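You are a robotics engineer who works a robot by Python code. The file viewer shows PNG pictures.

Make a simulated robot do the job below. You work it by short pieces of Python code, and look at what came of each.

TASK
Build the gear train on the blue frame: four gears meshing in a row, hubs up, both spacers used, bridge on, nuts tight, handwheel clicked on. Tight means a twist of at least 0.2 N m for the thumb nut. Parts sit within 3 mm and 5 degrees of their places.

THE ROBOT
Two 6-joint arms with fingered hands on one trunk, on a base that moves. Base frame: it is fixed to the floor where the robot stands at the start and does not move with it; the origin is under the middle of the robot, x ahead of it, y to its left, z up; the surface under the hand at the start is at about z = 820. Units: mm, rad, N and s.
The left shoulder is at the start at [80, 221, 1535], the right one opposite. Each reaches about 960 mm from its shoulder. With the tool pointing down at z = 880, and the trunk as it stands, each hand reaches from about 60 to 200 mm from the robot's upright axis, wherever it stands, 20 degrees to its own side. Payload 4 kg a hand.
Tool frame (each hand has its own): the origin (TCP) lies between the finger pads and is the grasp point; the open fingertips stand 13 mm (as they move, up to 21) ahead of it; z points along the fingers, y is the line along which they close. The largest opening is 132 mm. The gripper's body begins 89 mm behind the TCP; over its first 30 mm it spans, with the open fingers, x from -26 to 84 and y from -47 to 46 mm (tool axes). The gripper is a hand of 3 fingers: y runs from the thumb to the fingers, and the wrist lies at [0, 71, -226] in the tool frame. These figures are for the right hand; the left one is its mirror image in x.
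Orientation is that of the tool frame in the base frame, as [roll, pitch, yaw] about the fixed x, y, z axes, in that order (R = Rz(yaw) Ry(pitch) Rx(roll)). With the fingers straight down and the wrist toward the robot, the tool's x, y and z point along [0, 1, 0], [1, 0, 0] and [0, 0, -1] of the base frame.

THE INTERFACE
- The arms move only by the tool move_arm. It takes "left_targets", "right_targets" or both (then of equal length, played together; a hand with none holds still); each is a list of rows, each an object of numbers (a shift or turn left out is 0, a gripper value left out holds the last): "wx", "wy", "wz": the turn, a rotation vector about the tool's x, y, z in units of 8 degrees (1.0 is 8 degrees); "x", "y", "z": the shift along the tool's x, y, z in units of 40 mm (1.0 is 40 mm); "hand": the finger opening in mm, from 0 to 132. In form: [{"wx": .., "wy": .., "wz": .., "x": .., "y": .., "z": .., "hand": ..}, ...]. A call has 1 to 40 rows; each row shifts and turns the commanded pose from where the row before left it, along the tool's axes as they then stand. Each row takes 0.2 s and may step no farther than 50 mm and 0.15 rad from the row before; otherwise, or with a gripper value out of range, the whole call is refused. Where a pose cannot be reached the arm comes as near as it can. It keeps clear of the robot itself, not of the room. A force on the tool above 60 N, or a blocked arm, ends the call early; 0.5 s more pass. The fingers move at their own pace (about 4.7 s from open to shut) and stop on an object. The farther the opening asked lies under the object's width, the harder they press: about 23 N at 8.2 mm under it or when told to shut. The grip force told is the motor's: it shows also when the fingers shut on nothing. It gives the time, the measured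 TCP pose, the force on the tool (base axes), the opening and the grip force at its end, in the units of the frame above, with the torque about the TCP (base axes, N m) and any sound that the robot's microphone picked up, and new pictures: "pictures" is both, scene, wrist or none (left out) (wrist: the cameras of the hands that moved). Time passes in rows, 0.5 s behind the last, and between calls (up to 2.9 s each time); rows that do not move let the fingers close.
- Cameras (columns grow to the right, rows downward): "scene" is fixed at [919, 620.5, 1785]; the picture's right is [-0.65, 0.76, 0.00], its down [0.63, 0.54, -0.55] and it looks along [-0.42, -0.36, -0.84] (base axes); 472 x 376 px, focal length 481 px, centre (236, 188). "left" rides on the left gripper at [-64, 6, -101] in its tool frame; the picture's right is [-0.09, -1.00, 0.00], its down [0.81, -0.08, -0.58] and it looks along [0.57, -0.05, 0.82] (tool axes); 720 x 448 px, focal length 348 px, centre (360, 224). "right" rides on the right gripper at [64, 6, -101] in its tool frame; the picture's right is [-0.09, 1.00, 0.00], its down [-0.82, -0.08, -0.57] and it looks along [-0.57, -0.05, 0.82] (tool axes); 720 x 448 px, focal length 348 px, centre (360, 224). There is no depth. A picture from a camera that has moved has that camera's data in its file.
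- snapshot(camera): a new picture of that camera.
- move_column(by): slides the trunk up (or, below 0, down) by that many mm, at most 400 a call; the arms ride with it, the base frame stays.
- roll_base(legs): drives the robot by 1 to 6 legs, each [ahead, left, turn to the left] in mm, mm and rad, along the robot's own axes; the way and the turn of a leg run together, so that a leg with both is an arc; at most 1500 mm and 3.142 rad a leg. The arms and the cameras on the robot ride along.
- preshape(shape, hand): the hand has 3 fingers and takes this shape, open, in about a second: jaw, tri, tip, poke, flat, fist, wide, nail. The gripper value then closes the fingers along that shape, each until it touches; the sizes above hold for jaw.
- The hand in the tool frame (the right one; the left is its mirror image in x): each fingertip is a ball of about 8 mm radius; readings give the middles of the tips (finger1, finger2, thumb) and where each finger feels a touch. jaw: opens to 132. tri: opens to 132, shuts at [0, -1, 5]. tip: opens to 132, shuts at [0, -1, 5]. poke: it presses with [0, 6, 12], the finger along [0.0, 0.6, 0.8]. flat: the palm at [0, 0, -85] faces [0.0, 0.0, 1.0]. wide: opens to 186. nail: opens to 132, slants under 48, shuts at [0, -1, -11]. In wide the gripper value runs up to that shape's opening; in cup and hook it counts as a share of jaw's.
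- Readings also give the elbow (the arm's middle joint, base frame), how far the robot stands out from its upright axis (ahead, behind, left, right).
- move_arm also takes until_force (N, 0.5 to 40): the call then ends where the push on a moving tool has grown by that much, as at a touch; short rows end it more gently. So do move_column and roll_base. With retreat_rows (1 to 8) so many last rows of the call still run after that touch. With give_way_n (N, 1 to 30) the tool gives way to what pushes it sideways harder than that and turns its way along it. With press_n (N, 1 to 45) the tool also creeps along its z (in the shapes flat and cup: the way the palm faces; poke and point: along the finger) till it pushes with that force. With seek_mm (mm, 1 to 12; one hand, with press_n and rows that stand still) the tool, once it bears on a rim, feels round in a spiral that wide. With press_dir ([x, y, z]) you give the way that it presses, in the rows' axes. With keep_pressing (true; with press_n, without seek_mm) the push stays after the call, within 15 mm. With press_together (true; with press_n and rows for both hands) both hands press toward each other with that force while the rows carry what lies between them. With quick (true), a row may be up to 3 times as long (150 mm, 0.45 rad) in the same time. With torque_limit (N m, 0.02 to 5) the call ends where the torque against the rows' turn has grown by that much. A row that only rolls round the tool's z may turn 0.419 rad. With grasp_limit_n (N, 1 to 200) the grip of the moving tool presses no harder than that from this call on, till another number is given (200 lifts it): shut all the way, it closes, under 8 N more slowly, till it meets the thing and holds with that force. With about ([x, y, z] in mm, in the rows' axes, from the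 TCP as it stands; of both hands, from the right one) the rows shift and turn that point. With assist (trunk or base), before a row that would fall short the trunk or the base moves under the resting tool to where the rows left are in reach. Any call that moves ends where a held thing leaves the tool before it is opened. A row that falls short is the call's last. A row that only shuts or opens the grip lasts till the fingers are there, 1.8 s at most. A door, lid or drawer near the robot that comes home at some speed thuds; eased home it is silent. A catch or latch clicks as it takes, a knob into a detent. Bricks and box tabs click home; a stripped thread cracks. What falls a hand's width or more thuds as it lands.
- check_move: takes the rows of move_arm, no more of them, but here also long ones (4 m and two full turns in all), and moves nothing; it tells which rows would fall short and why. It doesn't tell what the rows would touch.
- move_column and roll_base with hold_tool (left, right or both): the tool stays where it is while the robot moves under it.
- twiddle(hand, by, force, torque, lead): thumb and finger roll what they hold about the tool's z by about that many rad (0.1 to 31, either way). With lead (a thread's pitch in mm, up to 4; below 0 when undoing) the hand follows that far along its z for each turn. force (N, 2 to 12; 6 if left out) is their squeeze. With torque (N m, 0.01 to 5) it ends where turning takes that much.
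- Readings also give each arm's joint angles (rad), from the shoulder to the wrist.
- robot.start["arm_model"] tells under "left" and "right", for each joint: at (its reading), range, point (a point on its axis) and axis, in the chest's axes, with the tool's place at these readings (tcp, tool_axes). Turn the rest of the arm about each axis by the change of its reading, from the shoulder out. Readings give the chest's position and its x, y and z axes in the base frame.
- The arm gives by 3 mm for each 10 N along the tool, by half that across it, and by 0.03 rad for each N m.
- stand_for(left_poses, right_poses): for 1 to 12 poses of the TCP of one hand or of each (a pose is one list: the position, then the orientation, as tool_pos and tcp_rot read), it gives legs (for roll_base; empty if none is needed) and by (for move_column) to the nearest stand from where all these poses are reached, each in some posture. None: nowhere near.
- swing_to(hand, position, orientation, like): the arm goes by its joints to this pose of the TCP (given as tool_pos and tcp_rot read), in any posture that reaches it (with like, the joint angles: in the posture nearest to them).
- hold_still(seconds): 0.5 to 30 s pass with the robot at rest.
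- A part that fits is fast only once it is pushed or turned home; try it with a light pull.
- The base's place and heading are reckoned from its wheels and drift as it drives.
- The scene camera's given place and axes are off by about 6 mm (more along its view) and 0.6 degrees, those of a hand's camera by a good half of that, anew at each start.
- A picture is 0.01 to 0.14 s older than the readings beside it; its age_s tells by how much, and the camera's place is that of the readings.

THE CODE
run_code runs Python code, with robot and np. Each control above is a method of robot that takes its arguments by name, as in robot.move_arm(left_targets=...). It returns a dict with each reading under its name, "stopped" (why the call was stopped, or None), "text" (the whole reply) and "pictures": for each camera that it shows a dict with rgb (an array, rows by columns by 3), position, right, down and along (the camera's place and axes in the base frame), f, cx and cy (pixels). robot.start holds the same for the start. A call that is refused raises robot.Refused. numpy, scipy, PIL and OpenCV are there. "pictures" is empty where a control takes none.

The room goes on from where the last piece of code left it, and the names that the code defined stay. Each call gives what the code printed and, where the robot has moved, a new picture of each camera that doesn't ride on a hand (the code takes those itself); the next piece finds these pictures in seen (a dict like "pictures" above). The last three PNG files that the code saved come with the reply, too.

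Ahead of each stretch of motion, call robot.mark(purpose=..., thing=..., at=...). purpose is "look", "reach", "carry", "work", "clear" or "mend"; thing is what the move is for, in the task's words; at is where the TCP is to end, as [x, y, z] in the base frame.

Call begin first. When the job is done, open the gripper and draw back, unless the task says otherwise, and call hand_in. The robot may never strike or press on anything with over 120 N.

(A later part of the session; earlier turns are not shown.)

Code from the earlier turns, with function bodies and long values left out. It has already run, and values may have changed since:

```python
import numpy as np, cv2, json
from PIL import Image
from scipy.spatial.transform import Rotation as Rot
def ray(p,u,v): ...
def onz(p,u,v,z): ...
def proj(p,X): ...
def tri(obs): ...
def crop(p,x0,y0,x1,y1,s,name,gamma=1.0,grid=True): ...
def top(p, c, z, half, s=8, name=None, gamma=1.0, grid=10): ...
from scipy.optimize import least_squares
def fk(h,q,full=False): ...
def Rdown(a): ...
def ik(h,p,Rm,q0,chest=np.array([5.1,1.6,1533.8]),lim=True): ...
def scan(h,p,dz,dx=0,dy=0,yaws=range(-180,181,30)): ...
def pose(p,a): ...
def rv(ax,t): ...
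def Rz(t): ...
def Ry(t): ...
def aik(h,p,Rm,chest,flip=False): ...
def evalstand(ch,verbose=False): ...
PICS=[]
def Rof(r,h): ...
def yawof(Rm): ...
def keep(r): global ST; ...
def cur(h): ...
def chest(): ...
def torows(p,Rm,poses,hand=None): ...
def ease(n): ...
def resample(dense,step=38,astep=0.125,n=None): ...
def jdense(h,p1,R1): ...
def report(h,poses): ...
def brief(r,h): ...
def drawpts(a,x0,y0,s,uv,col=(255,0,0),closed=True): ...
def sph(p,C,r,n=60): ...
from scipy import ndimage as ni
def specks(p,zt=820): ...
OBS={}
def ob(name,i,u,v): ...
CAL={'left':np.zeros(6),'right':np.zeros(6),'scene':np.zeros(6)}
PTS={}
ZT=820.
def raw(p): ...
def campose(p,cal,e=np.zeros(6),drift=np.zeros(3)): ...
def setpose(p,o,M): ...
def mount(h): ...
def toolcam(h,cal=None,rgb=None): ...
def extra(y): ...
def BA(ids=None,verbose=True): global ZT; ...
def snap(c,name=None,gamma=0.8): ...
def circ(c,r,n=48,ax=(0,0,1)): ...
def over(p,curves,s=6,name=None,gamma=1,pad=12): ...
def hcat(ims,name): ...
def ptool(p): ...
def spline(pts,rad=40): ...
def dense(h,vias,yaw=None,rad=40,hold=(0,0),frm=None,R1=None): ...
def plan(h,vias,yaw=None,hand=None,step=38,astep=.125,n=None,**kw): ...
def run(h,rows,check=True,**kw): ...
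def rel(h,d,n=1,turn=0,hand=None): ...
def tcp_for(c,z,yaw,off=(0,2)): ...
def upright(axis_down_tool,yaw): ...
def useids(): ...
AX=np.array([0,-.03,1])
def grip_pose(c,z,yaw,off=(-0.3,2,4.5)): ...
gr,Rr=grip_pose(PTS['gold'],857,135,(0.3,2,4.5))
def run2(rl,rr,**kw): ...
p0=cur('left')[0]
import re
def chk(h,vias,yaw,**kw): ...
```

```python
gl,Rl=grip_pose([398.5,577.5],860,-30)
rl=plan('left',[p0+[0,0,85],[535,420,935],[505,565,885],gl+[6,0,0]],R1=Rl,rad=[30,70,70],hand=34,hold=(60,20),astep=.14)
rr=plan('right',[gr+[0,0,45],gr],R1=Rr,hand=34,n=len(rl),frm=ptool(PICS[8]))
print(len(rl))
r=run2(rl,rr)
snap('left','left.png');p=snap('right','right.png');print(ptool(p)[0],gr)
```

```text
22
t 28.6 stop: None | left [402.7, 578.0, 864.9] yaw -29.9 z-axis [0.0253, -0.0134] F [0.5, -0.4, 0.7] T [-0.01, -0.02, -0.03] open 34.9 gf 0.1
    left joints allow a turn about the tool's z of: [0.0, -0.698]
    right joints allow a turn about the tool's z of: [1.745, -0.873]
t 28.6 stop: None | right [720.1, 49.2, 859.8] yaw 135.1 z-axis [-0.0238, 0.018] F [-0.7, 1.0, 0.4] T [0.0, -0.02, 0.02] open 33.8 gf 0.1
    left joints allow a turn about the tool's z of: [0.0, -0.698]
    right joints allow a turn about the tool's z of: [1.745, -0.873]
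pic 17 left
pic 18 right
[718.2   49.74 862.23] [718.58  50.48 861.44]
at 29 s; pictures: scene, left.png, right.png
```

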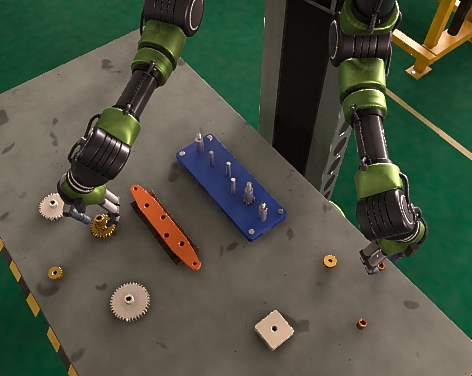

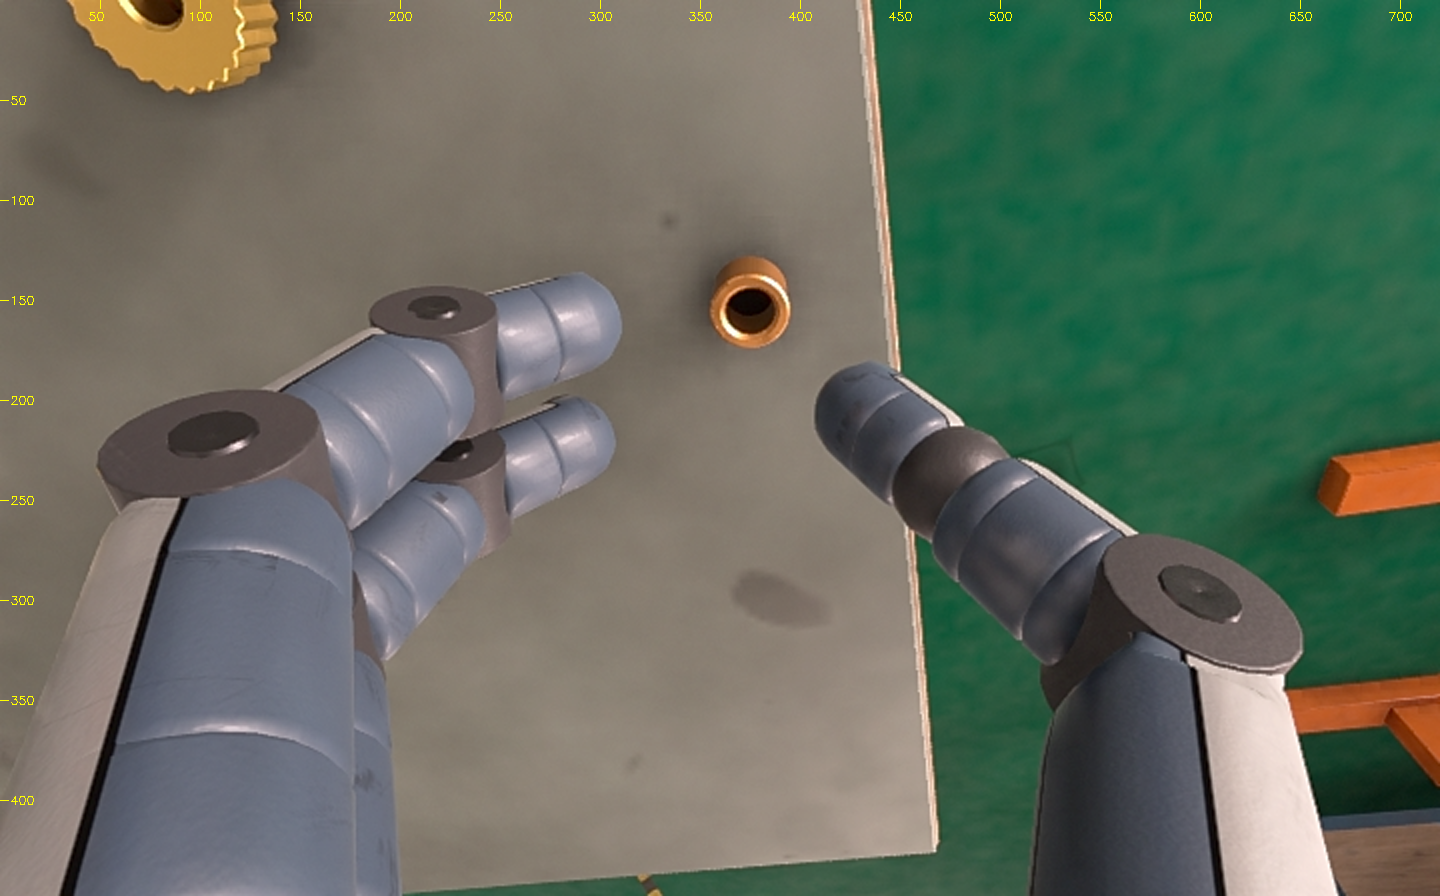

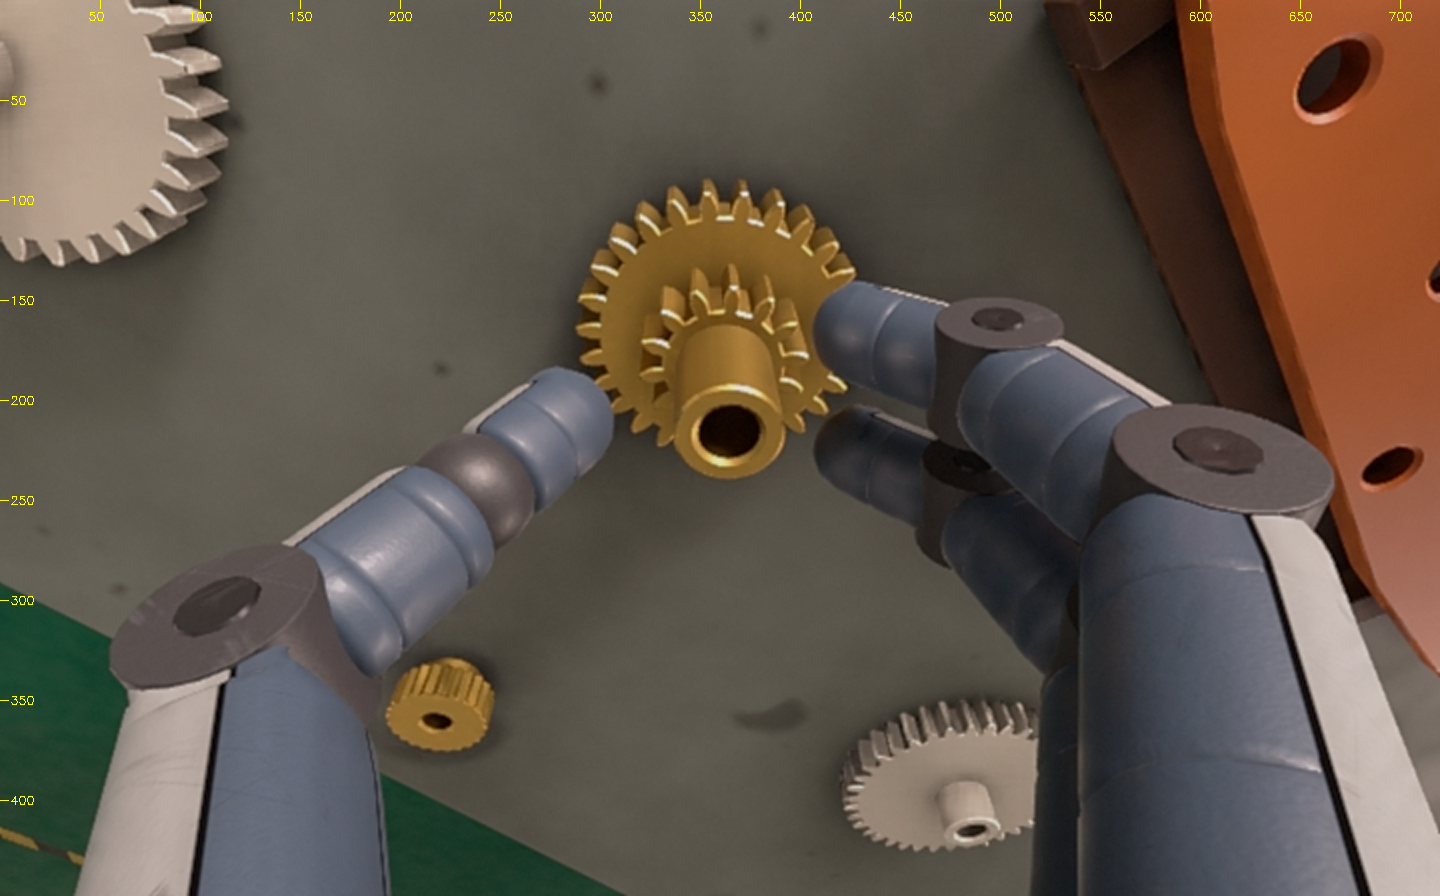

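```python
for n,u,v in [('gold',364.5,216),('nut1',218.3,361),('white',486,415.5),('br4',669,39),('br2',696.3,234.3)]: ob(n,18,u,v)
ob('sp1',17,375.5,155.3);ob('sp1',9,381,265.6)
y=BA(useids(),verbose=['gold','nut1','white','sp1','br2','br4','pin1','pin2'])
p=PICS[18];tp,tR=ptool(p);print(tp,tR.T@(PTS['gold']-tp),tR.T@(PTS['gold']-[0,0,8]-tp),tR.T@[0,0,-1])
def gearpoly(N,z,ph=0,sub=2):
    prof=[(N-2.6,1.55),(N-1,1.55),(N,1.35),(N+1,.95),(N+2,.4)]
    out=[]
    for k in range(N):
        a=ph+2*np.pi*k/N
        out+=[(r,a-w/r) for r,w in prof]+[(r,a+w/r) for r,w in prof[::-1]]
    out=np.array(out);return np.c_[out[:,0]*np.cos(out[:,1]),out[:,0]*np.sin(out[:,1]),np.full(len(out),z)]
G=PTS['gold']
a=top(p,G,ZT+10,34,11,gamma=.8);b=top(p,G,ZT+22,34,11,gamma=.8);hcat([a,b],'a.png')
a=top(PICS[16],PTS['hole'],847,22,16,gamma=1.2,name='b.png')
over(p,[circ([G[0],G[1],ZT+z],r) for z,r in [(44.5,9),(22,9),(22,16),(10,16),(10,29),(0,29)]],6,'c.png');
```

```text
left [-0.3   0.84  3.13] [ 0.    0.38 -0.15] sd [0.26 0.27 0.42]
right [0.73 0.01 5.29] [0.3  0.15 0.01] sd [0.27 0.26 0.44]
scene [-2.58 -4.32  5.29] [-0.44  0.13  0.31] sd [2.24 2.15 1.07]
drift [-0.31 -0.64  0.  ] table 821.11 0.5 specks 24 obs 153 rms 0.14
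white [797.03 226.46 843.24] {1: 0.3, 6: 0.8, 8: 0.0, 7: 0.3, 9: 0.2, 13: 0.1, 18: 0.1}
gold [716.82  51.73 865.02] {6: 0.4, 8: 0.1, 9: 0.4, 18: 0.1}
nut1 [857.8   63.2  836.55] {6: 0.3, 8: 0.2, 9: 0.3, 18: 0.1}
br2 [644.88 182.2  840.67] {6: 0.3, 8: 0.3, 9: 0.2, 18: 0.2}
br4 [619.57  94.01 840.9 ] {6: 0.5, 8: 0.3, 2: 0.2, 9: 0.2, 13: 0.3, 14: 0.0, 16: 0.8, 18: 0.1}
pin2 [437.2  183.56 892.63] {14: 0.2, 9: 0.3, 16: 0.1}
pin1 [464.27 221.04 892.29] {9: 0.2, 16: 0.0}
sp1 [396.28 577.94 830.01] {17: 0.0, 9: 0.1}
[718.26  49.89 861.63] [-0.27  2.42 -3.32] [-0.3   2.18  4.67] [-0.   -0.03  1.  ]
at 29 s; pictures: a.png, b.png, c.png
```

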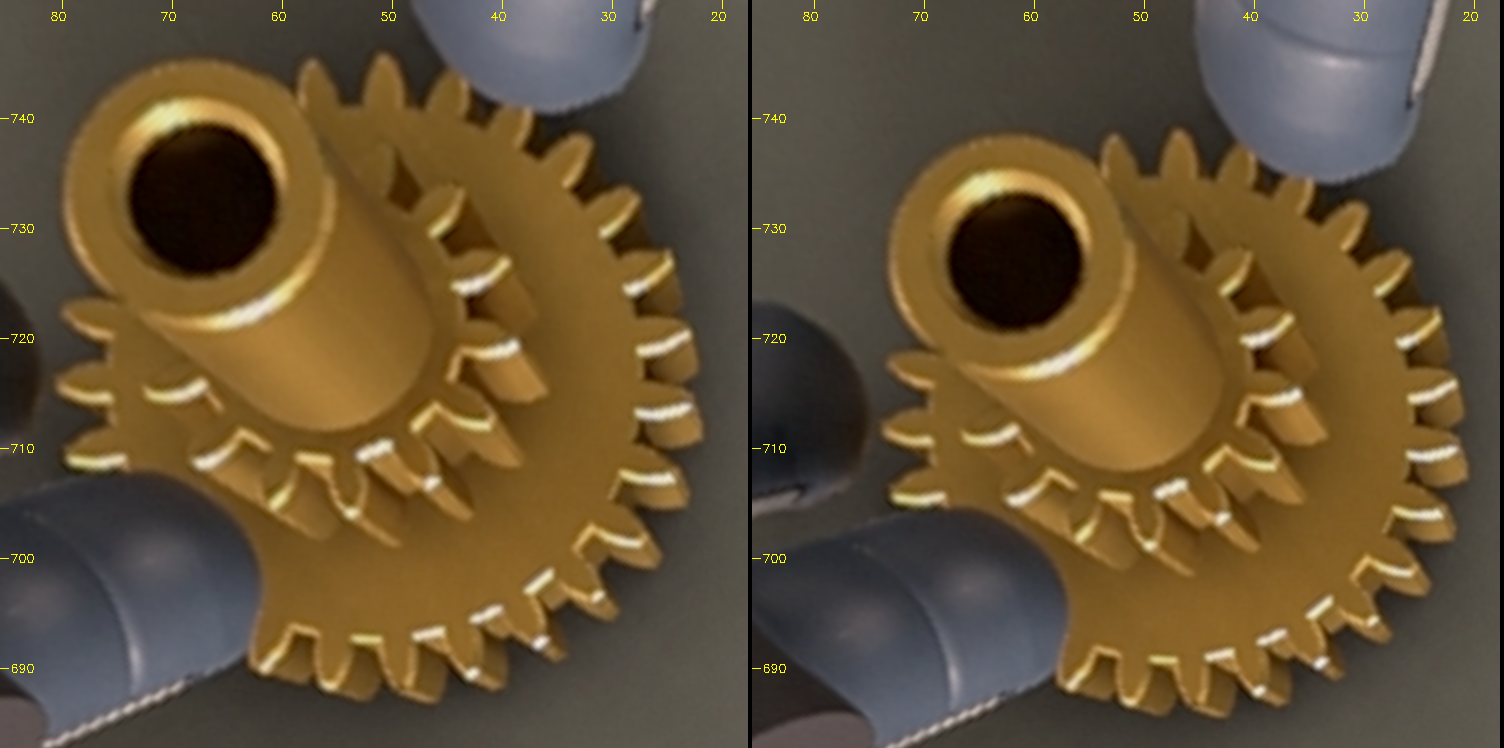

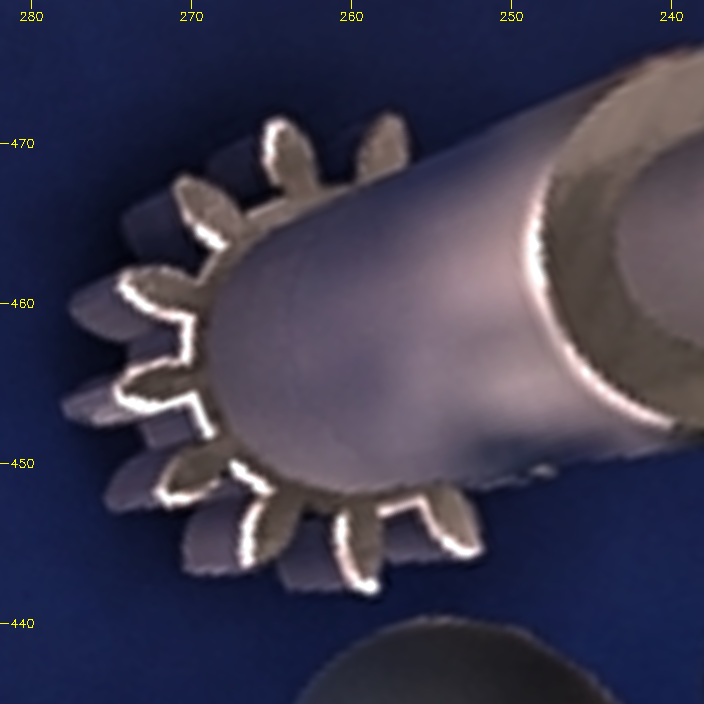

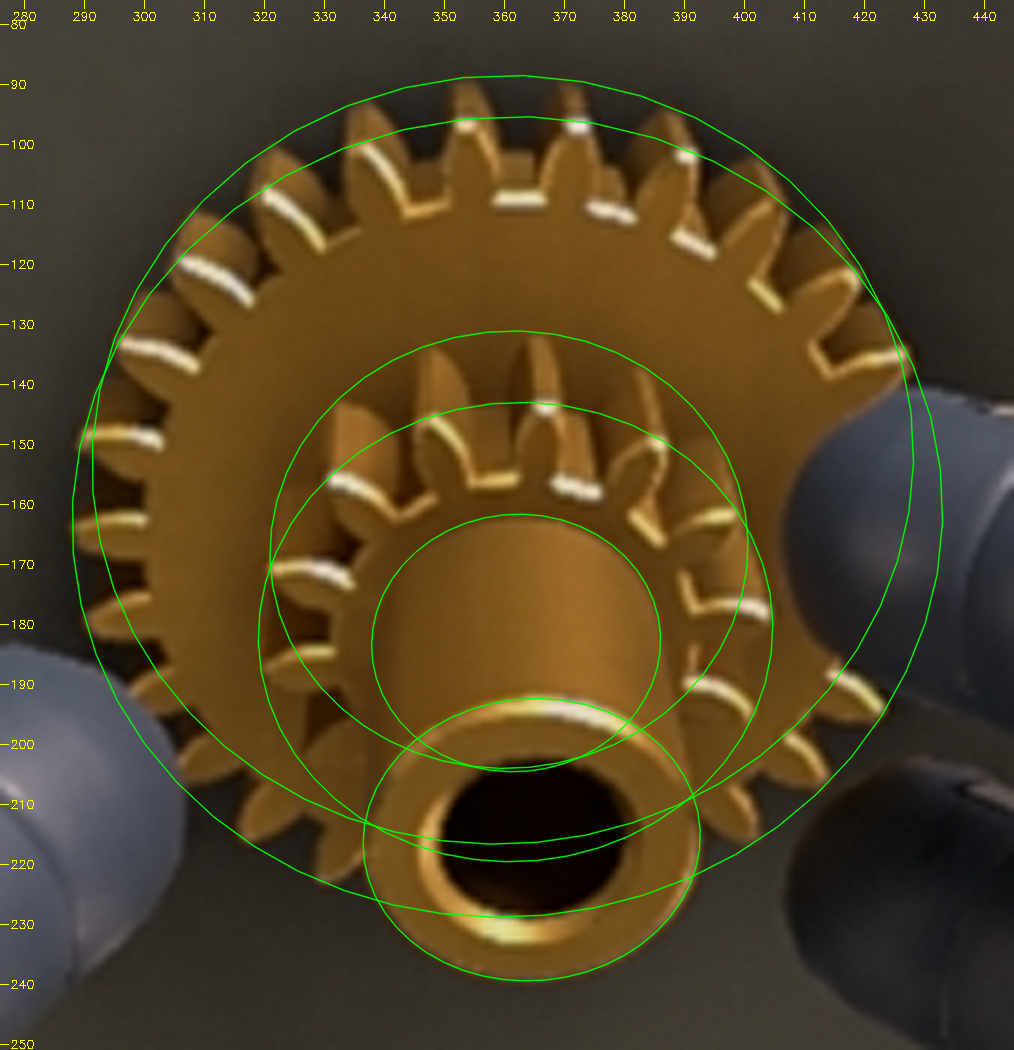

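```python
r=run('right',[{'hand':0},{'hand':0},{'hand':0}],grasp_limit_n=14)
p=snap('right','a.png')
PIN1=PTS['pin1'].copy()
g,R1=grip_pose(PIN1,957,170.5,(0,2,4.5))
robot.mark(purpose='carry',thing='gold gear',at=[g[0],g[1],878])
if 7<r['right_opening']<13 and r['right_gripper_force']>10:
    p0=cur('right')[0]
    r=run('right',plan('right',[p0+[0,0,70],[560,160,968],g],R1=R1,rad=[50,60],hold=(30,10),frm=ptool(PICS[18])))
    p=snap('right','right.png')
```

```text
t 30.5 stop: None | right [719.9, 49.2, 859.4] yaw 135.1 z-axis [-0.0231, 0.023] F [-0.8, -0.5, 0.1] T [0.01, 0.01, -0.02] open 10.2 gf 9.9
    left_mean force: [0.06, 0.11, -0.03]
    right_mean force: [-0.01, 0.0, 0.22]
    right_touch: [[7.0, 8.4, 4.7], [-7.3, 8.9, 5.0], [-1.1, -5.9, 3.1]]
    right joints allow a turn about the tool's z of: [1.745, -0.873]
pic 19 right
at 31 s; pictures: scene, a.png
```

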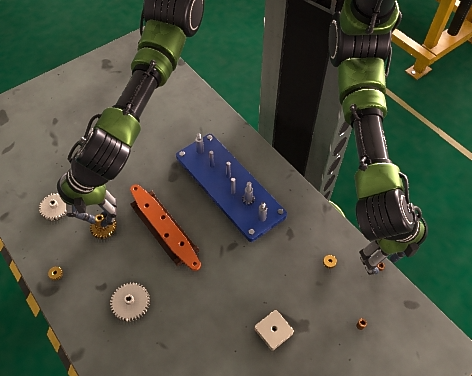

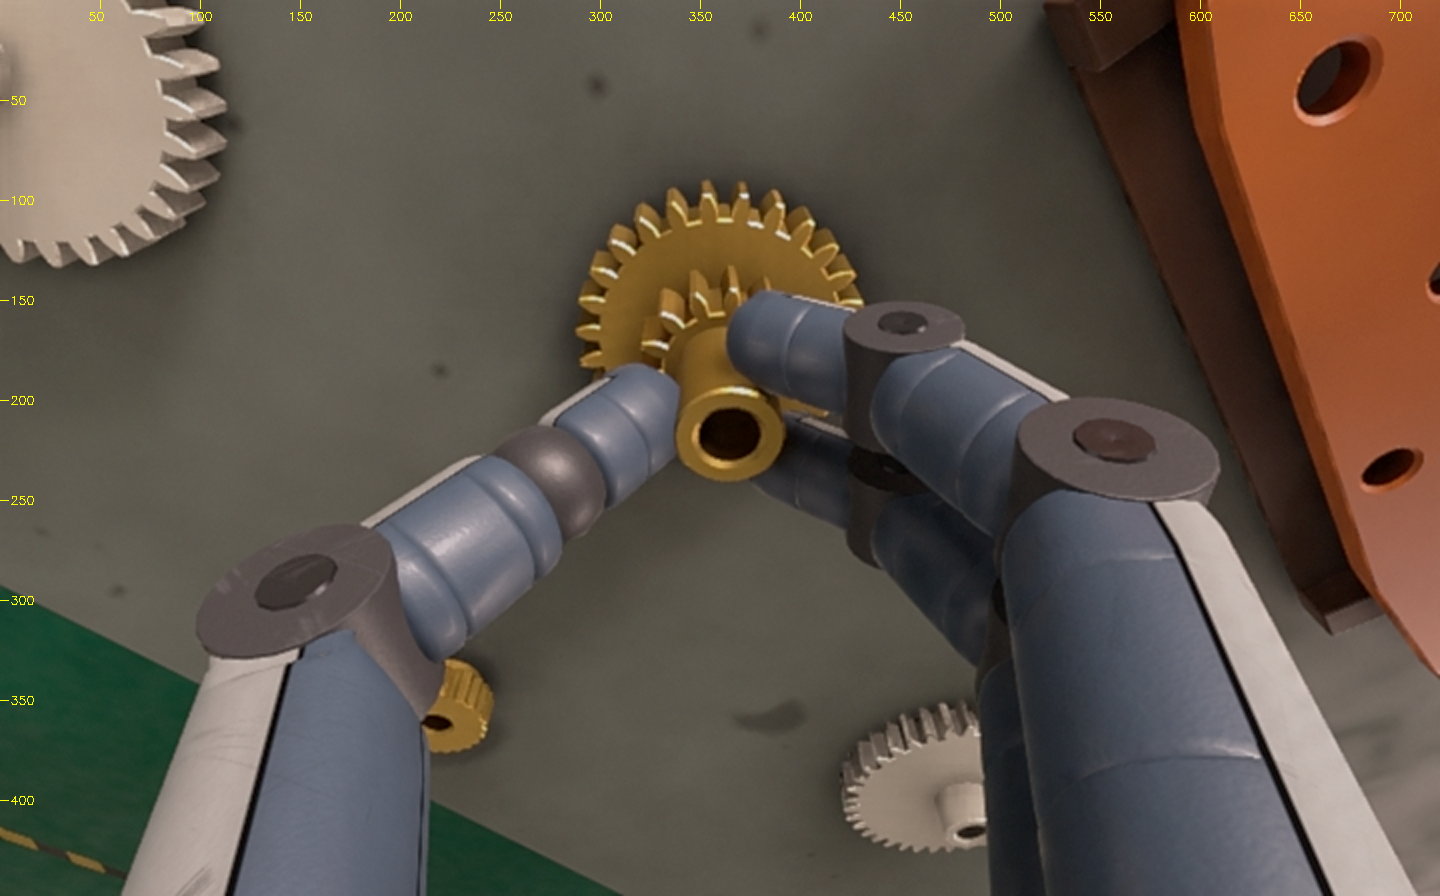

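```python
p0=cur('right')[0];g,R1=grip_pose(PIN1,947,170.5,(0,2,4.5))
r=run('right',plan('right',[ptool(PICS[18])[0]+[0,0,70],[560,170,958],g],R1=R1,rad=[50,60],hold=(30,10),frm=ptool(PICS[18])))
p=snap('right','right.png')
```

```text
t 33.8 stop: None | right [467.1, 220.4, 951.4] yaw 170.5 z-axis [-0.0229, 0.0059] F [-0.1, -0.3, -2.0] T [0.01, -0.03, 0.05] open 8.7 gf 13.8
    right_touch: [[7.2, 7.4, 5.3], [-7.2, 7.9, 5.2], [-1.4, -6.1, 4.6]]
    right joints allow a turn about the tool's z of: [0.698, -1.047]
pic 20 right
at 34 s; pictures: scene, right.png
```

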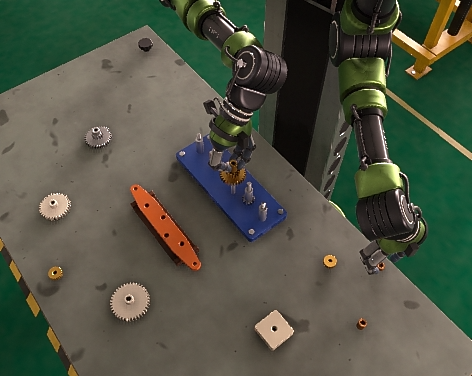

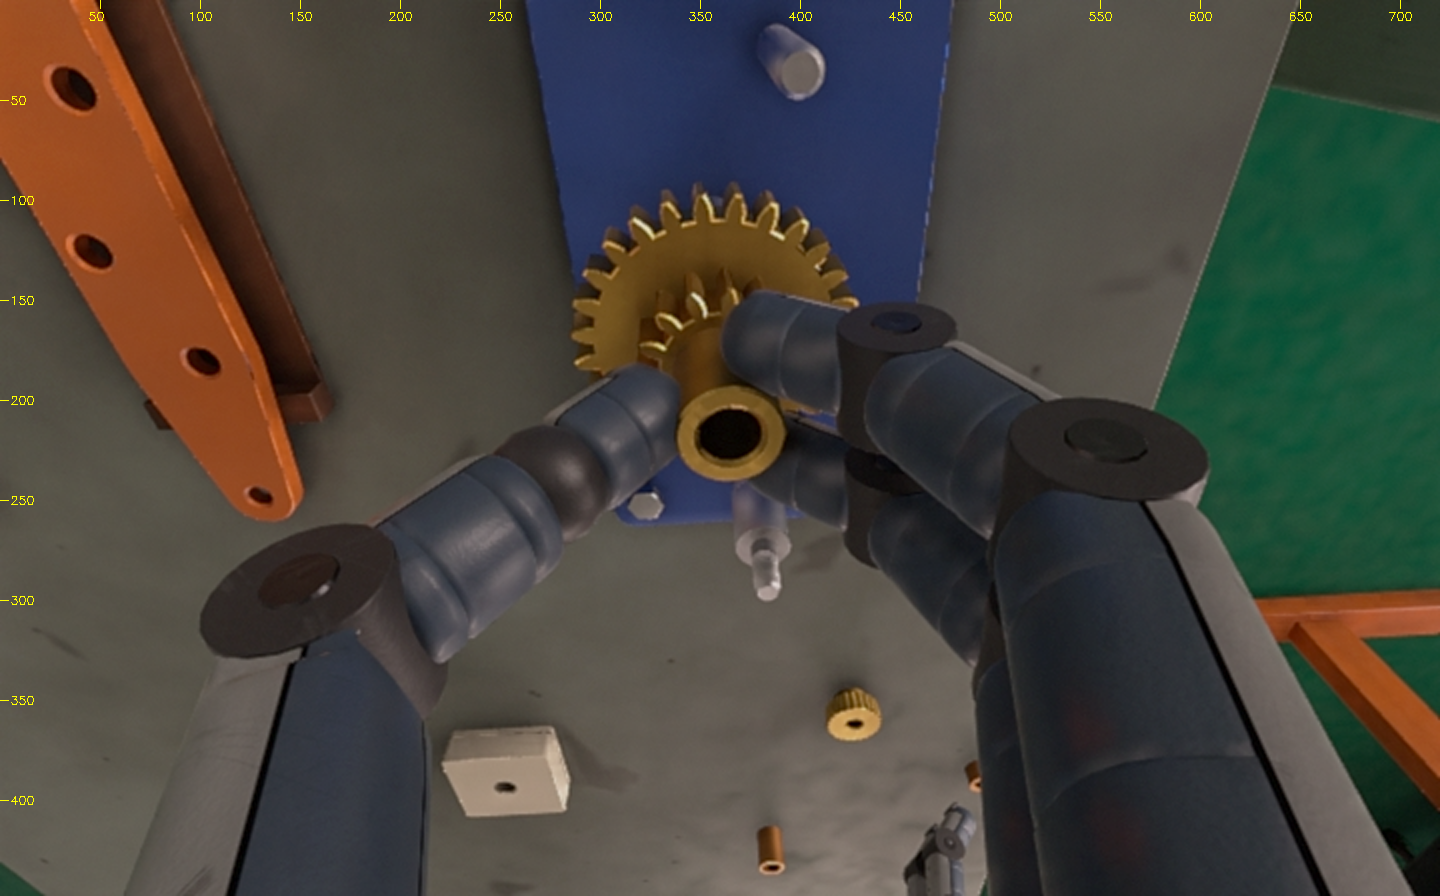

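```python
for n,u,v in [('pin2',400.7,37),('br3',35.5,44.7),('br2',45.3,126),('br1',101,181),('br0',129.7,248.3),('bolt4',322.7,253.5),('studL',384,296.3),('nut2',427.3,362),('sp2',386,434),('blockhole',252.5,394)]: ob(n,20,u,v)
ob('nut2',9,330.2,260.6);ob('sp2',9,362.5,322.3);ob('studL',13,431,37.3)
y=BA(useids(),verbose=['pin1','pin2','pin3','hole','studL','studR','nut2','sp2','blockhole','br0','br1','br2','br3','br4','br5'])
from scipy.optimize import minimize
def fingermask(p,grow=3):
    a=p['rgb'].astype(float);m=np.zeros(a.shape[:2],np.uint8)
    poly=[[(360,160),(372,144),(425,150),(720,150),(720,448),(430,448),(395,240),(393,205),(366,188)],[(0,448),(0,260),(285,200),(318,180),(341,192),(338,235),(300,448)]]
    for q in poly:
        q=np.array(q)
        if p['cam']=='left': q=np.c_[714-q[:,0],q[:,1]-3]
        cv2.fillPoly(m,[q.astype(np.int32)],1)
    return cv2.dilate(m,np.ones((2*grow+1,)*2,np.uint8))>0
def partpose(x,O,R0): return O+x[:3],Rot.from_rotvec([x[3],x[4],0]).as_matrix()@R0@Rz(x[5])
def fitpart(cam,curves,O,R0,occ=(),mask=None,sd=(1.5,1.5,.4,.04,.04,.05),name=None,s=6,wts=None):
    # curves: closed polylines in the part frame (z up); occ: (r,z0,z1) cylinders that hide points
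    pts=np.vstack([(c+np.roll(c,-1,0))/2 for c in curves]);tg=np.vstack([np.roll(c,-1,0)-c for c in curves]);tg/=np.linalg.norm(tg,axis=1,keepdims=True)
    w=np.concatenate([np.full(len(c),1. if wts is None else wts[k]) for k,c in enumerate(curves)])
    eye=R0.T@(cam['position']-O);vis=np.ones(len(pts),bool)
    for r_,z0,z1 in occ:
        for z in np.linspace(z0,z1,25):
            t=(z-pts[:,2])/(eye[2]-pts[:,2]);q=pts+t[:,None]*(eye-pts)
            vis&=~((t>0.004)&(np.hypot(q[:,0],q[:,1])<r_))
    uv=proj(cam,O+pts@R0.T).astype(int);vis&=(uv[:,0]>2)&(uv[:,1]>2)&(uv[:,0]<717)&(uv[:,1]<445)
    if mask is not None: vis&=~mask[uv[:,1].clip(0,447),uv[:,0].clip(0,719)]
    pts,tg,w=pts[vis],tg[vis],w[vis];sd=np.array(sd);x=np.zeros(6);L=np.log(cam['rgb'].astype(float)+25)
    for sg in (2,1.2,.8):
        gx=np.stack([ni.gaussian_filter(L[...,k],sg,order=(0,1)) for k in range(3)]);gy=np.stack([ni.gaussian_filter(L[...,k],sg,order=(1,0)) for k in range(3)])
        def f(x):
            o,Rm=partpose(x*sd,O,R0);a=proj(cam,o+pts@Rm.T);t=proj(cam,o+(pts+.1*tg)@Rm.T)-a;t/=np.linalg.norm(t,axis=1,keepdims=True)
            cc=[a[:,1]-.5,a[:,0]-.5]
            g=np.sqrt(sum((ni.map_coordinates(gx[k],cc,order=1)*t[:,1]-ni.map_coordinates(gy[k],cc,order=1)*t[:,0])**2 for k in range(3)))
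            return -np.log(np.average(np.sqrt(g+.005),weights=w))*150+.5*(x**2).sum()
        res=minimize(f,x,method='Powell',options=dict(xtol=1e-2,ftol=1e-5,direc=np.eye(6)*.2));x=res.x
    o,Rm=partpose(x*sd,O,R0)
    if name:
        uv=proj(cam,o+pts@Rm.T);x0,y0=np.maximum(0,uv.min(0)-15).astype(int);x1,y1=(uv.max(0)+15).astype(int);a=crop(cam,x0,y0,x1,y1,s,None,.8)
        for q in uv: cv2.circle(a,tuple(np.round((q-[x0,y0])*s-.5).astype(int).tolist()),1,(0,255,0),-1)
        Image.fromarray(a).save(name)
    return o,Rm,res.fun
GOLD=dict(curves=[gearpoly(27,10),circ([0,0,43.6],9),circ([0,0,43],5.3)],occ=[(8.9,22,43),(15,10,22)],wts=[1,2,2])
o,Rm,f_=fitpart(PICS[18],O=np.r_[PTS['gold'][:2],ZT],R0=Rz(np.radians(-2)),mask=fingermask(PICS[18]),name='a.png',**GOLD)
print(o,np.degrees(Rot.from_matrix(Rm).as_rotvec()))
tp,tR=ptool(PICS[18]);ot,Rt=tR.T@(o-tp),tR.T@Rm
tp,tR=ptool(PICS[20]);o2,Rm2,f_=fitpart(PICS[20],O=tp+tR@(ot+[-.8,-.8,0]),R0=tR@Rt,mask=fingermask(PICS[20]),name='b.png',**GOLD)
print(o2,np.degrees(Rot.from_matrix(Rm2).as_euler('zxy')),Rm2[:,2],tp,ot,tR.T@(o2-tp))
```

```text
left [-0.4   0.93  3.04] [ 0.03  0.4  -0.15] sd [0.24 0.26 0.39]
right [0.62 0.03 5.35] [ 0.33  0.19 -0.01] sd [0.25 0.25 0.41]
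scene [-2.45 -3.42  5.43] [-0.4   0.12  0.32] sd [2.18 2.03 1.02]
drift [-0.4  -0.59  0.  ] table 821.07 0.48 specks 24 obs 172 rms 0.14
br0 [654.07 275.74 840.38] {6: 0.1, 9: 0.4, 13: 0.1, 12: 0.1, 14: 0.3, 20: 0.2}
br1 [637.49 221.96 840.54] {6: 0.1, 9: 0.0, 8: 0.2, 13: 0.9, 20: 0.1}
br2 [644.75 182.16 840.6 ] {6: 0.3, 8: 0.2, 9: 0.1, 18: 0.3, 20: 0.2}
br3 [617.64 144.61 840.31] {6: 0.1, 8: 0.1, 9: 0.3, 20: 0.1}
br4 [619.52  93.93 840.9 ] {6: 0.5, 8: 0.3, 2: 0.2, 9: 0.2, 13: 0.3, 14: 0.1, 16: 0.8, 18: 0.1}
br5 [604.7   40.98 840.78] {6: 0.3, 2: 0.1, 9: 0.0, 13: 0.2, 14: 0.1}
hole [456.93 259.93 837.21] {13: 0.0, 9: 0.0}
studL [473.44 313.62 902.89] {13: 0.1, 14: 0.3, 16: 0.2, 20: 0.1}
blockhole [653.05 488.31 839.05] {12: 0.1, 20: 0.4}
pin2 [436.9  183.05 892.34] {14: 0.1, 9: 0.5, 16: 0.2, 20: 0.3}
pin3 [438.88 132.56 892.22] {14: 0.2, 2: 0.1, 9: 0.1, 16: 0.2}
pin1 [464.07 220.83 892.12] {9: 0.1, 16: 0.0}
studR [423.6   79.77 901.81] {2: 0.0, 9: 0.1}
nut2 [461.   489.38 837.12] {20: 0.1, 9: 0.2}
sp2 [532.16 613.44 843.62] {20: 0.0, 9: 0.1}
[716.15  51.11 821.25] [-1.39  1.18 -1.68]
[465.2  220.63 911.02] [34.04 -2.29 -1.54] [-0.03  0.04  1.  ] [466.09 220.74 951.26] [ 0.44  1.12 40.5 ] [ 0.32 -0.14 40.25]
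at 34 s; pictures: a.png, b.png
```

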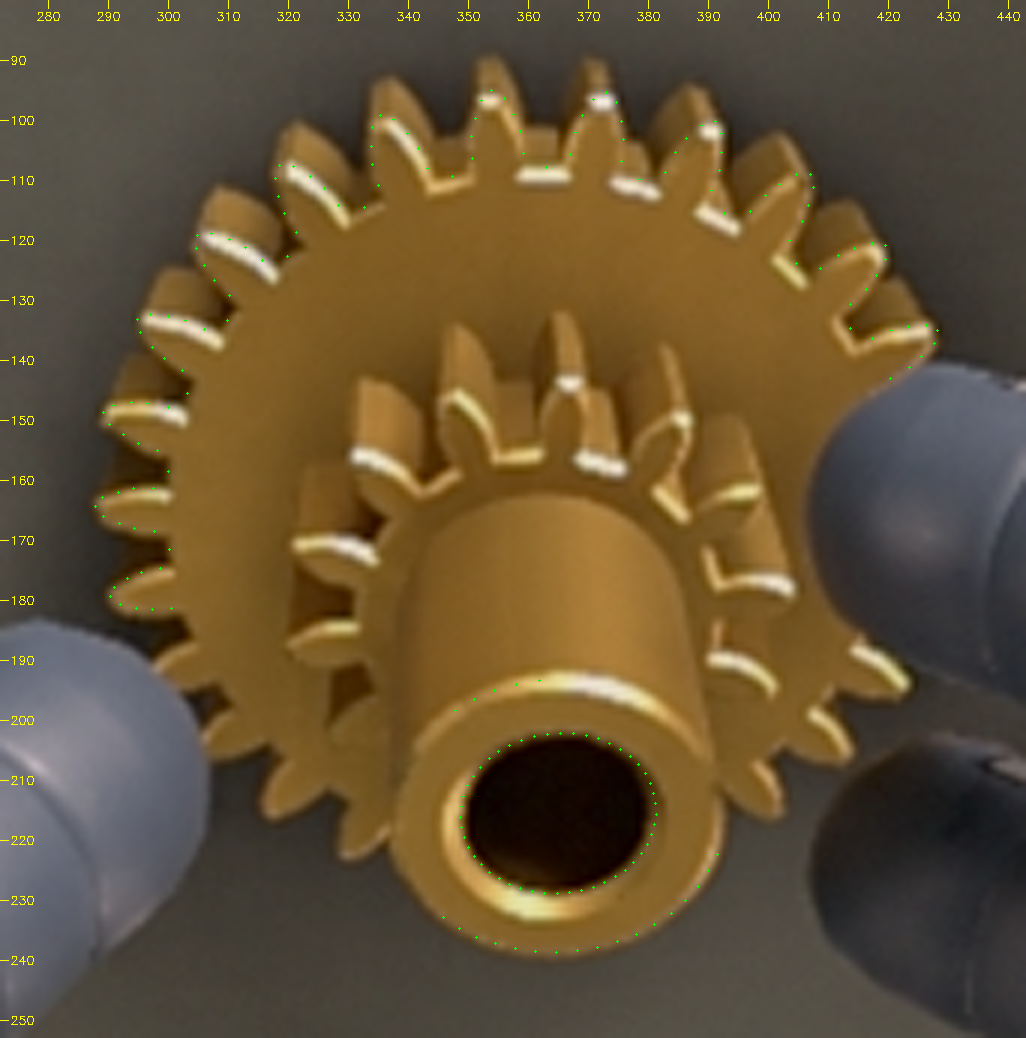

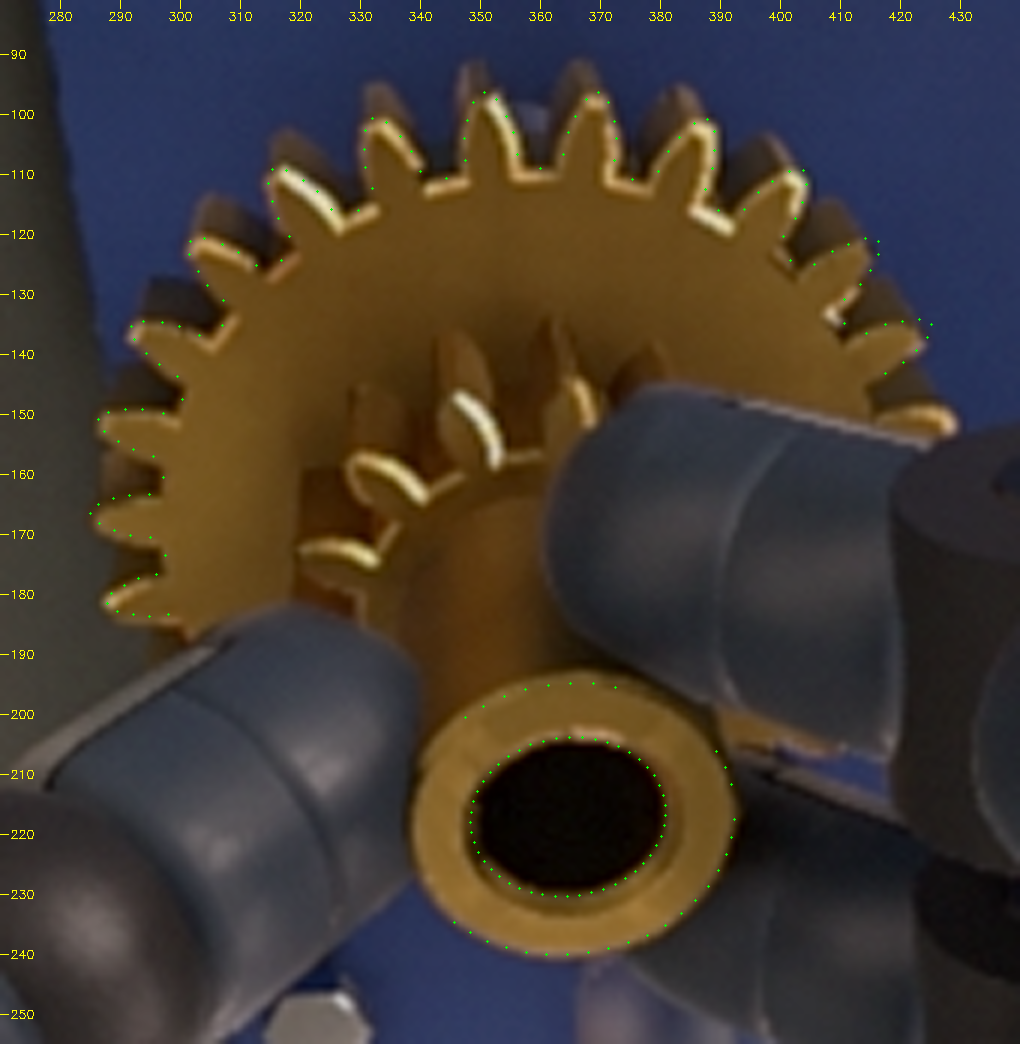

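```python
PIN1=np.array([464.05,220.5,892.2])
end=np.array([-1.1,-.5,40.5]);ax=end-[-.65,2.5,-3.3]
R1=upright(ax,170.2);g=PIN1+[0,0,4]-R1@end
r=run('right',plan('right',[g],R1=R1,step=8,frm=ptool(PICS[20])))
p=snap('right','right.png');tp,tR=ptool(p);print(tp,g)
def track(name,i,j,W=12,S=14):
    # find point name, seen in picture i, in picture j (plane-warped template)
    p,q=PICS[i],PICS[j];X=onz(p,*OBS[name][i],PTS[name][2]);uv=proj(q,X);u0,v0=int(uv[0]),int(uv[1])
    if not (W+S<=u0<720-W-S and W+S<=v0<448-W-S): 
        S=min(u0,719-u0,v0,447-v0)-W
        if S<4: return None
    vv,uu=np.mgrid[-W:W+1,-W:W+1];d=q['along']+((uu+uv[0]-q['cx'])/q['f'])[...,None]*q['right']+((vv+uv[1]-q['cy'])/q['f'])[...,None]*q['down']
    Y=q['position']+d*((X[2]-q['position'][2])/d[...,2:]);m=(proj(p,Y)-.5).astype(np.float32)
    T=cv2.remap(p['rgb'],m[...,0],m[...,1],cv2.INTER_LINEAR);I=q['rgb'][v0-W-S:v0+W+S+1,u0-W-S:u0+W+S+1]
    c=cv2.matchTemplate(np.ascontiguousarray(I),T,cv2.TM_CCOEFF_NORMED);b,a=np.unravel_index(c.argmax(),c.shape)
    if c.max()<.85 or min(a,b)==0 or max(a,b)==2*S: return None
    da=(c[b,a-1]-c[b,a+1])/2/(c[b,a-1]-2*c[b,a]+c[b,a+1]);db=(c[b-1,a]-c[b+1,a])/2/(c[b-1,a]-2*c[b,a]+c[b+1,a])
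    ob(name,j,u0+.5+a-S+da,v0+.5+b-S+db);return round(float(c.max()),2)
def trackall(i,j): print({n:track(n,i,j) for n in list(OBS) if i in OBS[n] and n in PTS})
def locate(j):
    # pose of picture j from points known already
    p=PICS[j];L=[(PTS[n],OBS[n][j]) for n in OBS if j in OBS[n] and n in PTS];sc=np.array([.8]*3+[.002]*3)
    def f(x):
        setpose(p,*campose(p,CAL[p['cam']],x*sc));return np.r_[np.concatenate([(proj(p,X)-uv)/.4 for X,uv in L]),x]
    s=least_squares(f,np.zeros(6),loss='soft_l1');e=f(s.x);print('located',len(L),np.abs(e[:-6]).max()*.4);return ptool(p)
trackall(20,21);tp,tR=locate(21);print(tp+tR@end,PIN1,tR@ax)
```

```text
t 34.6 stop: None | right [466.8, 218.9, 936.7] yaw 170.5 z-axis [-0.0692, 0.0014] F [0.9, 0.0, -2.8] T [-0.03, 0.02, -0.01] open 8.7 gf 14.0
    right_touch: [[7.2, 7.5, 5.7], [-7.4, 7.9, 5.6], [-1.4, -6.0, 3.9]]
    right joints allow a turn about the tool's z of: [0.698, -1.047]
pic 21 right
[466.88 220.23 936.02] [466.17 219.44 936.65]
{'br0': 0.95, 'br1': 0.96, 'br2': None, 'br3': None, 'bolt4': None, 'studL': 0.96, 'blockhole': 0.96, 'pin2': None, 'nut2': 0.97, 'sp2': None}
located 5 0.30359466980445404
[464.75 220.65 896.13] [464.05 220.5  892.2 ] [ -0.02   0.08 -43.9 ]
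at 35 s; pictures: scene, right.png
```

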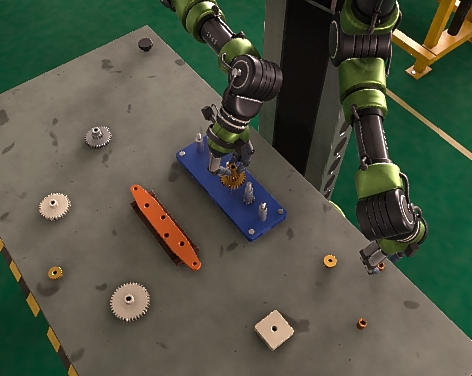

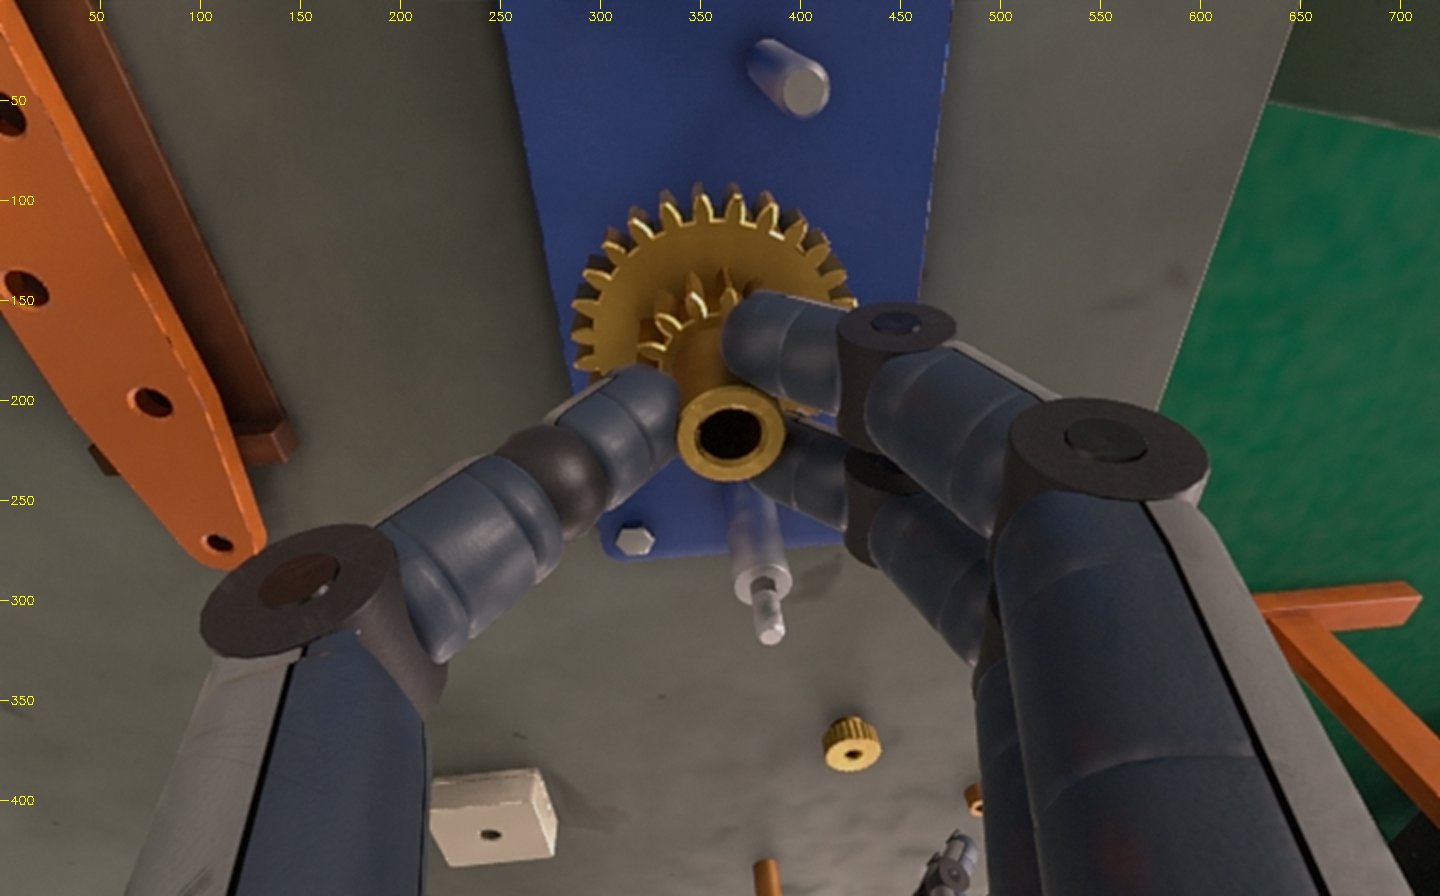

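```python
r=run('right',rel('right',[-.7,-.1,-2],1)+rel('right',[0,0,-9],3)+rel('right',[0,0,-35],7)+rel('right',[0,0,-14],6),until_force=5)
p=snap('right','right.png');tp,tR=ptool(p);print(tp+tR@end)
```

```text
t 38.4 stop: None | right [466.4, 218.7, 877.5] yaw 170.3 z-axis [-0.0671, 0.0023] F [2.6, -1.1, -0.6] T [0.01, 0.0, -0.03] open 8.0 gf 13.7
    right_touch: [[6.6, 6.6, 4.7], [-6.9, 7.9, 5.1], [-1.0, -8.1, 4.0]]
    right joints allow a turn about the tool's z of: [1.047, -1.047]
pic 22 right
[464.14 220.74 837.63]
at 38 s; pictures: scene, right.png
```

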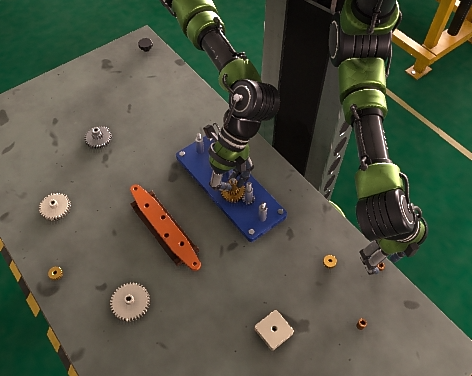

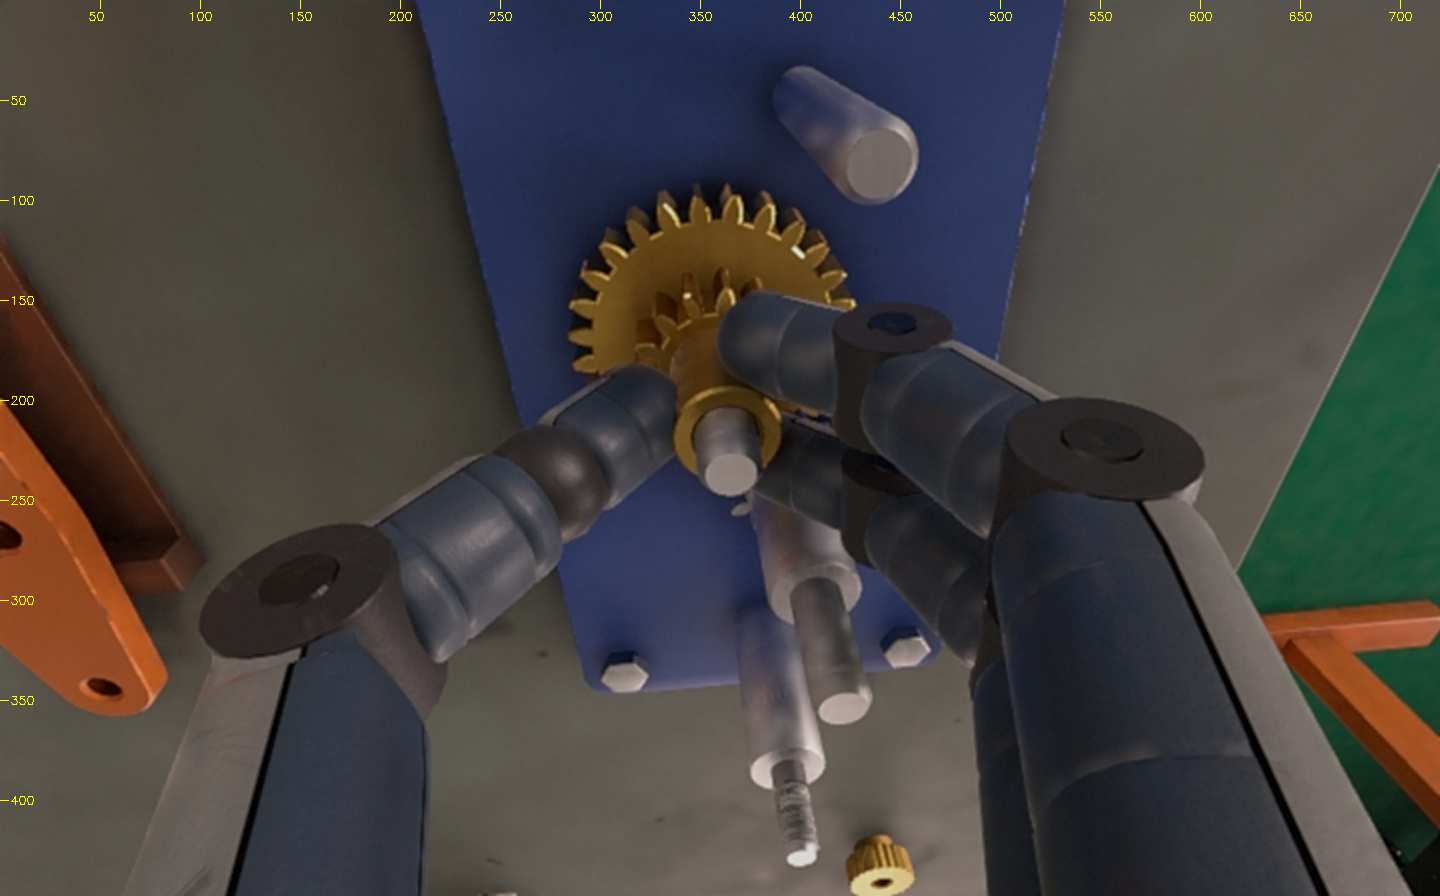

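```python
robot.mark(purpose='clear',thing='gold gear',at=[466,219,945])
r=run('right',[{'hand':34}])
pg=snap('right','a.png')
SP1=onz(PICS[17],375.5,155.3,ZT+11);print(SP1)
gl,Rl=grip_pose(SP1,ZT+9,-30,(-.3,2.3,4.5))
gr,Rr=grip_pose(PTS['steel'],885,110,(0,2,4.5))
p0=cur('right')[0]
rr=plan('right',[p0+[0,0,85],[560,0,945],gr],R1=Rr,rad=[30,80],hand=34,hold=(55,10))
rl=plan('left',[gl+[0,0,18],gl],R1=Rl,hand=28,n=len(rr),frm=ptool(PICS[17]),rad=10)
robot.mark(purpose='reach',thing='short spacer (left hand) and steel gear (right hand)',at=gl.tolist())
r=run2(rl,rr)
p=snap('left','left.png');print(ptool(p)[0],gl);snap('right','right.png');
```

```text
t 39.6 stop: None | right [466.0, 218.4, 877.1] yaw 170.4 z-axis [-0.0691, 0.0026] F [-0.1, -0.4, -0.6] T [-0.03, -0.01, 0.0] open 33.4 gf 0.1
    left_mean force: [-0.06, 0.2, 0.09]
    right_mean force: [0.64, 0.04, 0.24]
    right joints allow a turn about the tool's z of: [1.047, -1.047]
pic 23 right
[396.03 577.02 832.07]
t 43.9 stop: None | left [393.0, 578.6, 835.5] yaw -30.1 z-axis [0.0231, -0.0111] F [0.3, 0.2, 2.0] T [0.04, 0.04, -0.07] open 26.8 gf 0.1
    left_touch: [-, -, [-1.3, -24.9, 15.4]]
    left joints allow a turn about the tool's z of: [0.0, -1.047]
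    right joints allow a turn about the tool's z of: [1.222, -0.349]
t 43.9 stop: None | right [554.1, -157.3, 890.2] yaw 110.1 z-axis [-0.0104, 0.0256] F [-0.3, 0.1, -0.2] T [-0.02, 0.05, -0.02] open 33.5 gf 0.0
    left_touch: [-, -, [-1.3, -24.9, 15.4]]
    left joints allow a turn about the tool's z of: [0.0, -1.047]
    right joints allow a turn about the tool's z of: [1.222, -0.349]
pic 24 left
[393.09 577.31 835.71] [394.07 578.5  834.5 ]
pic 25 right
at 44 s; pictures: scene, a.png, left.png, right.png
```

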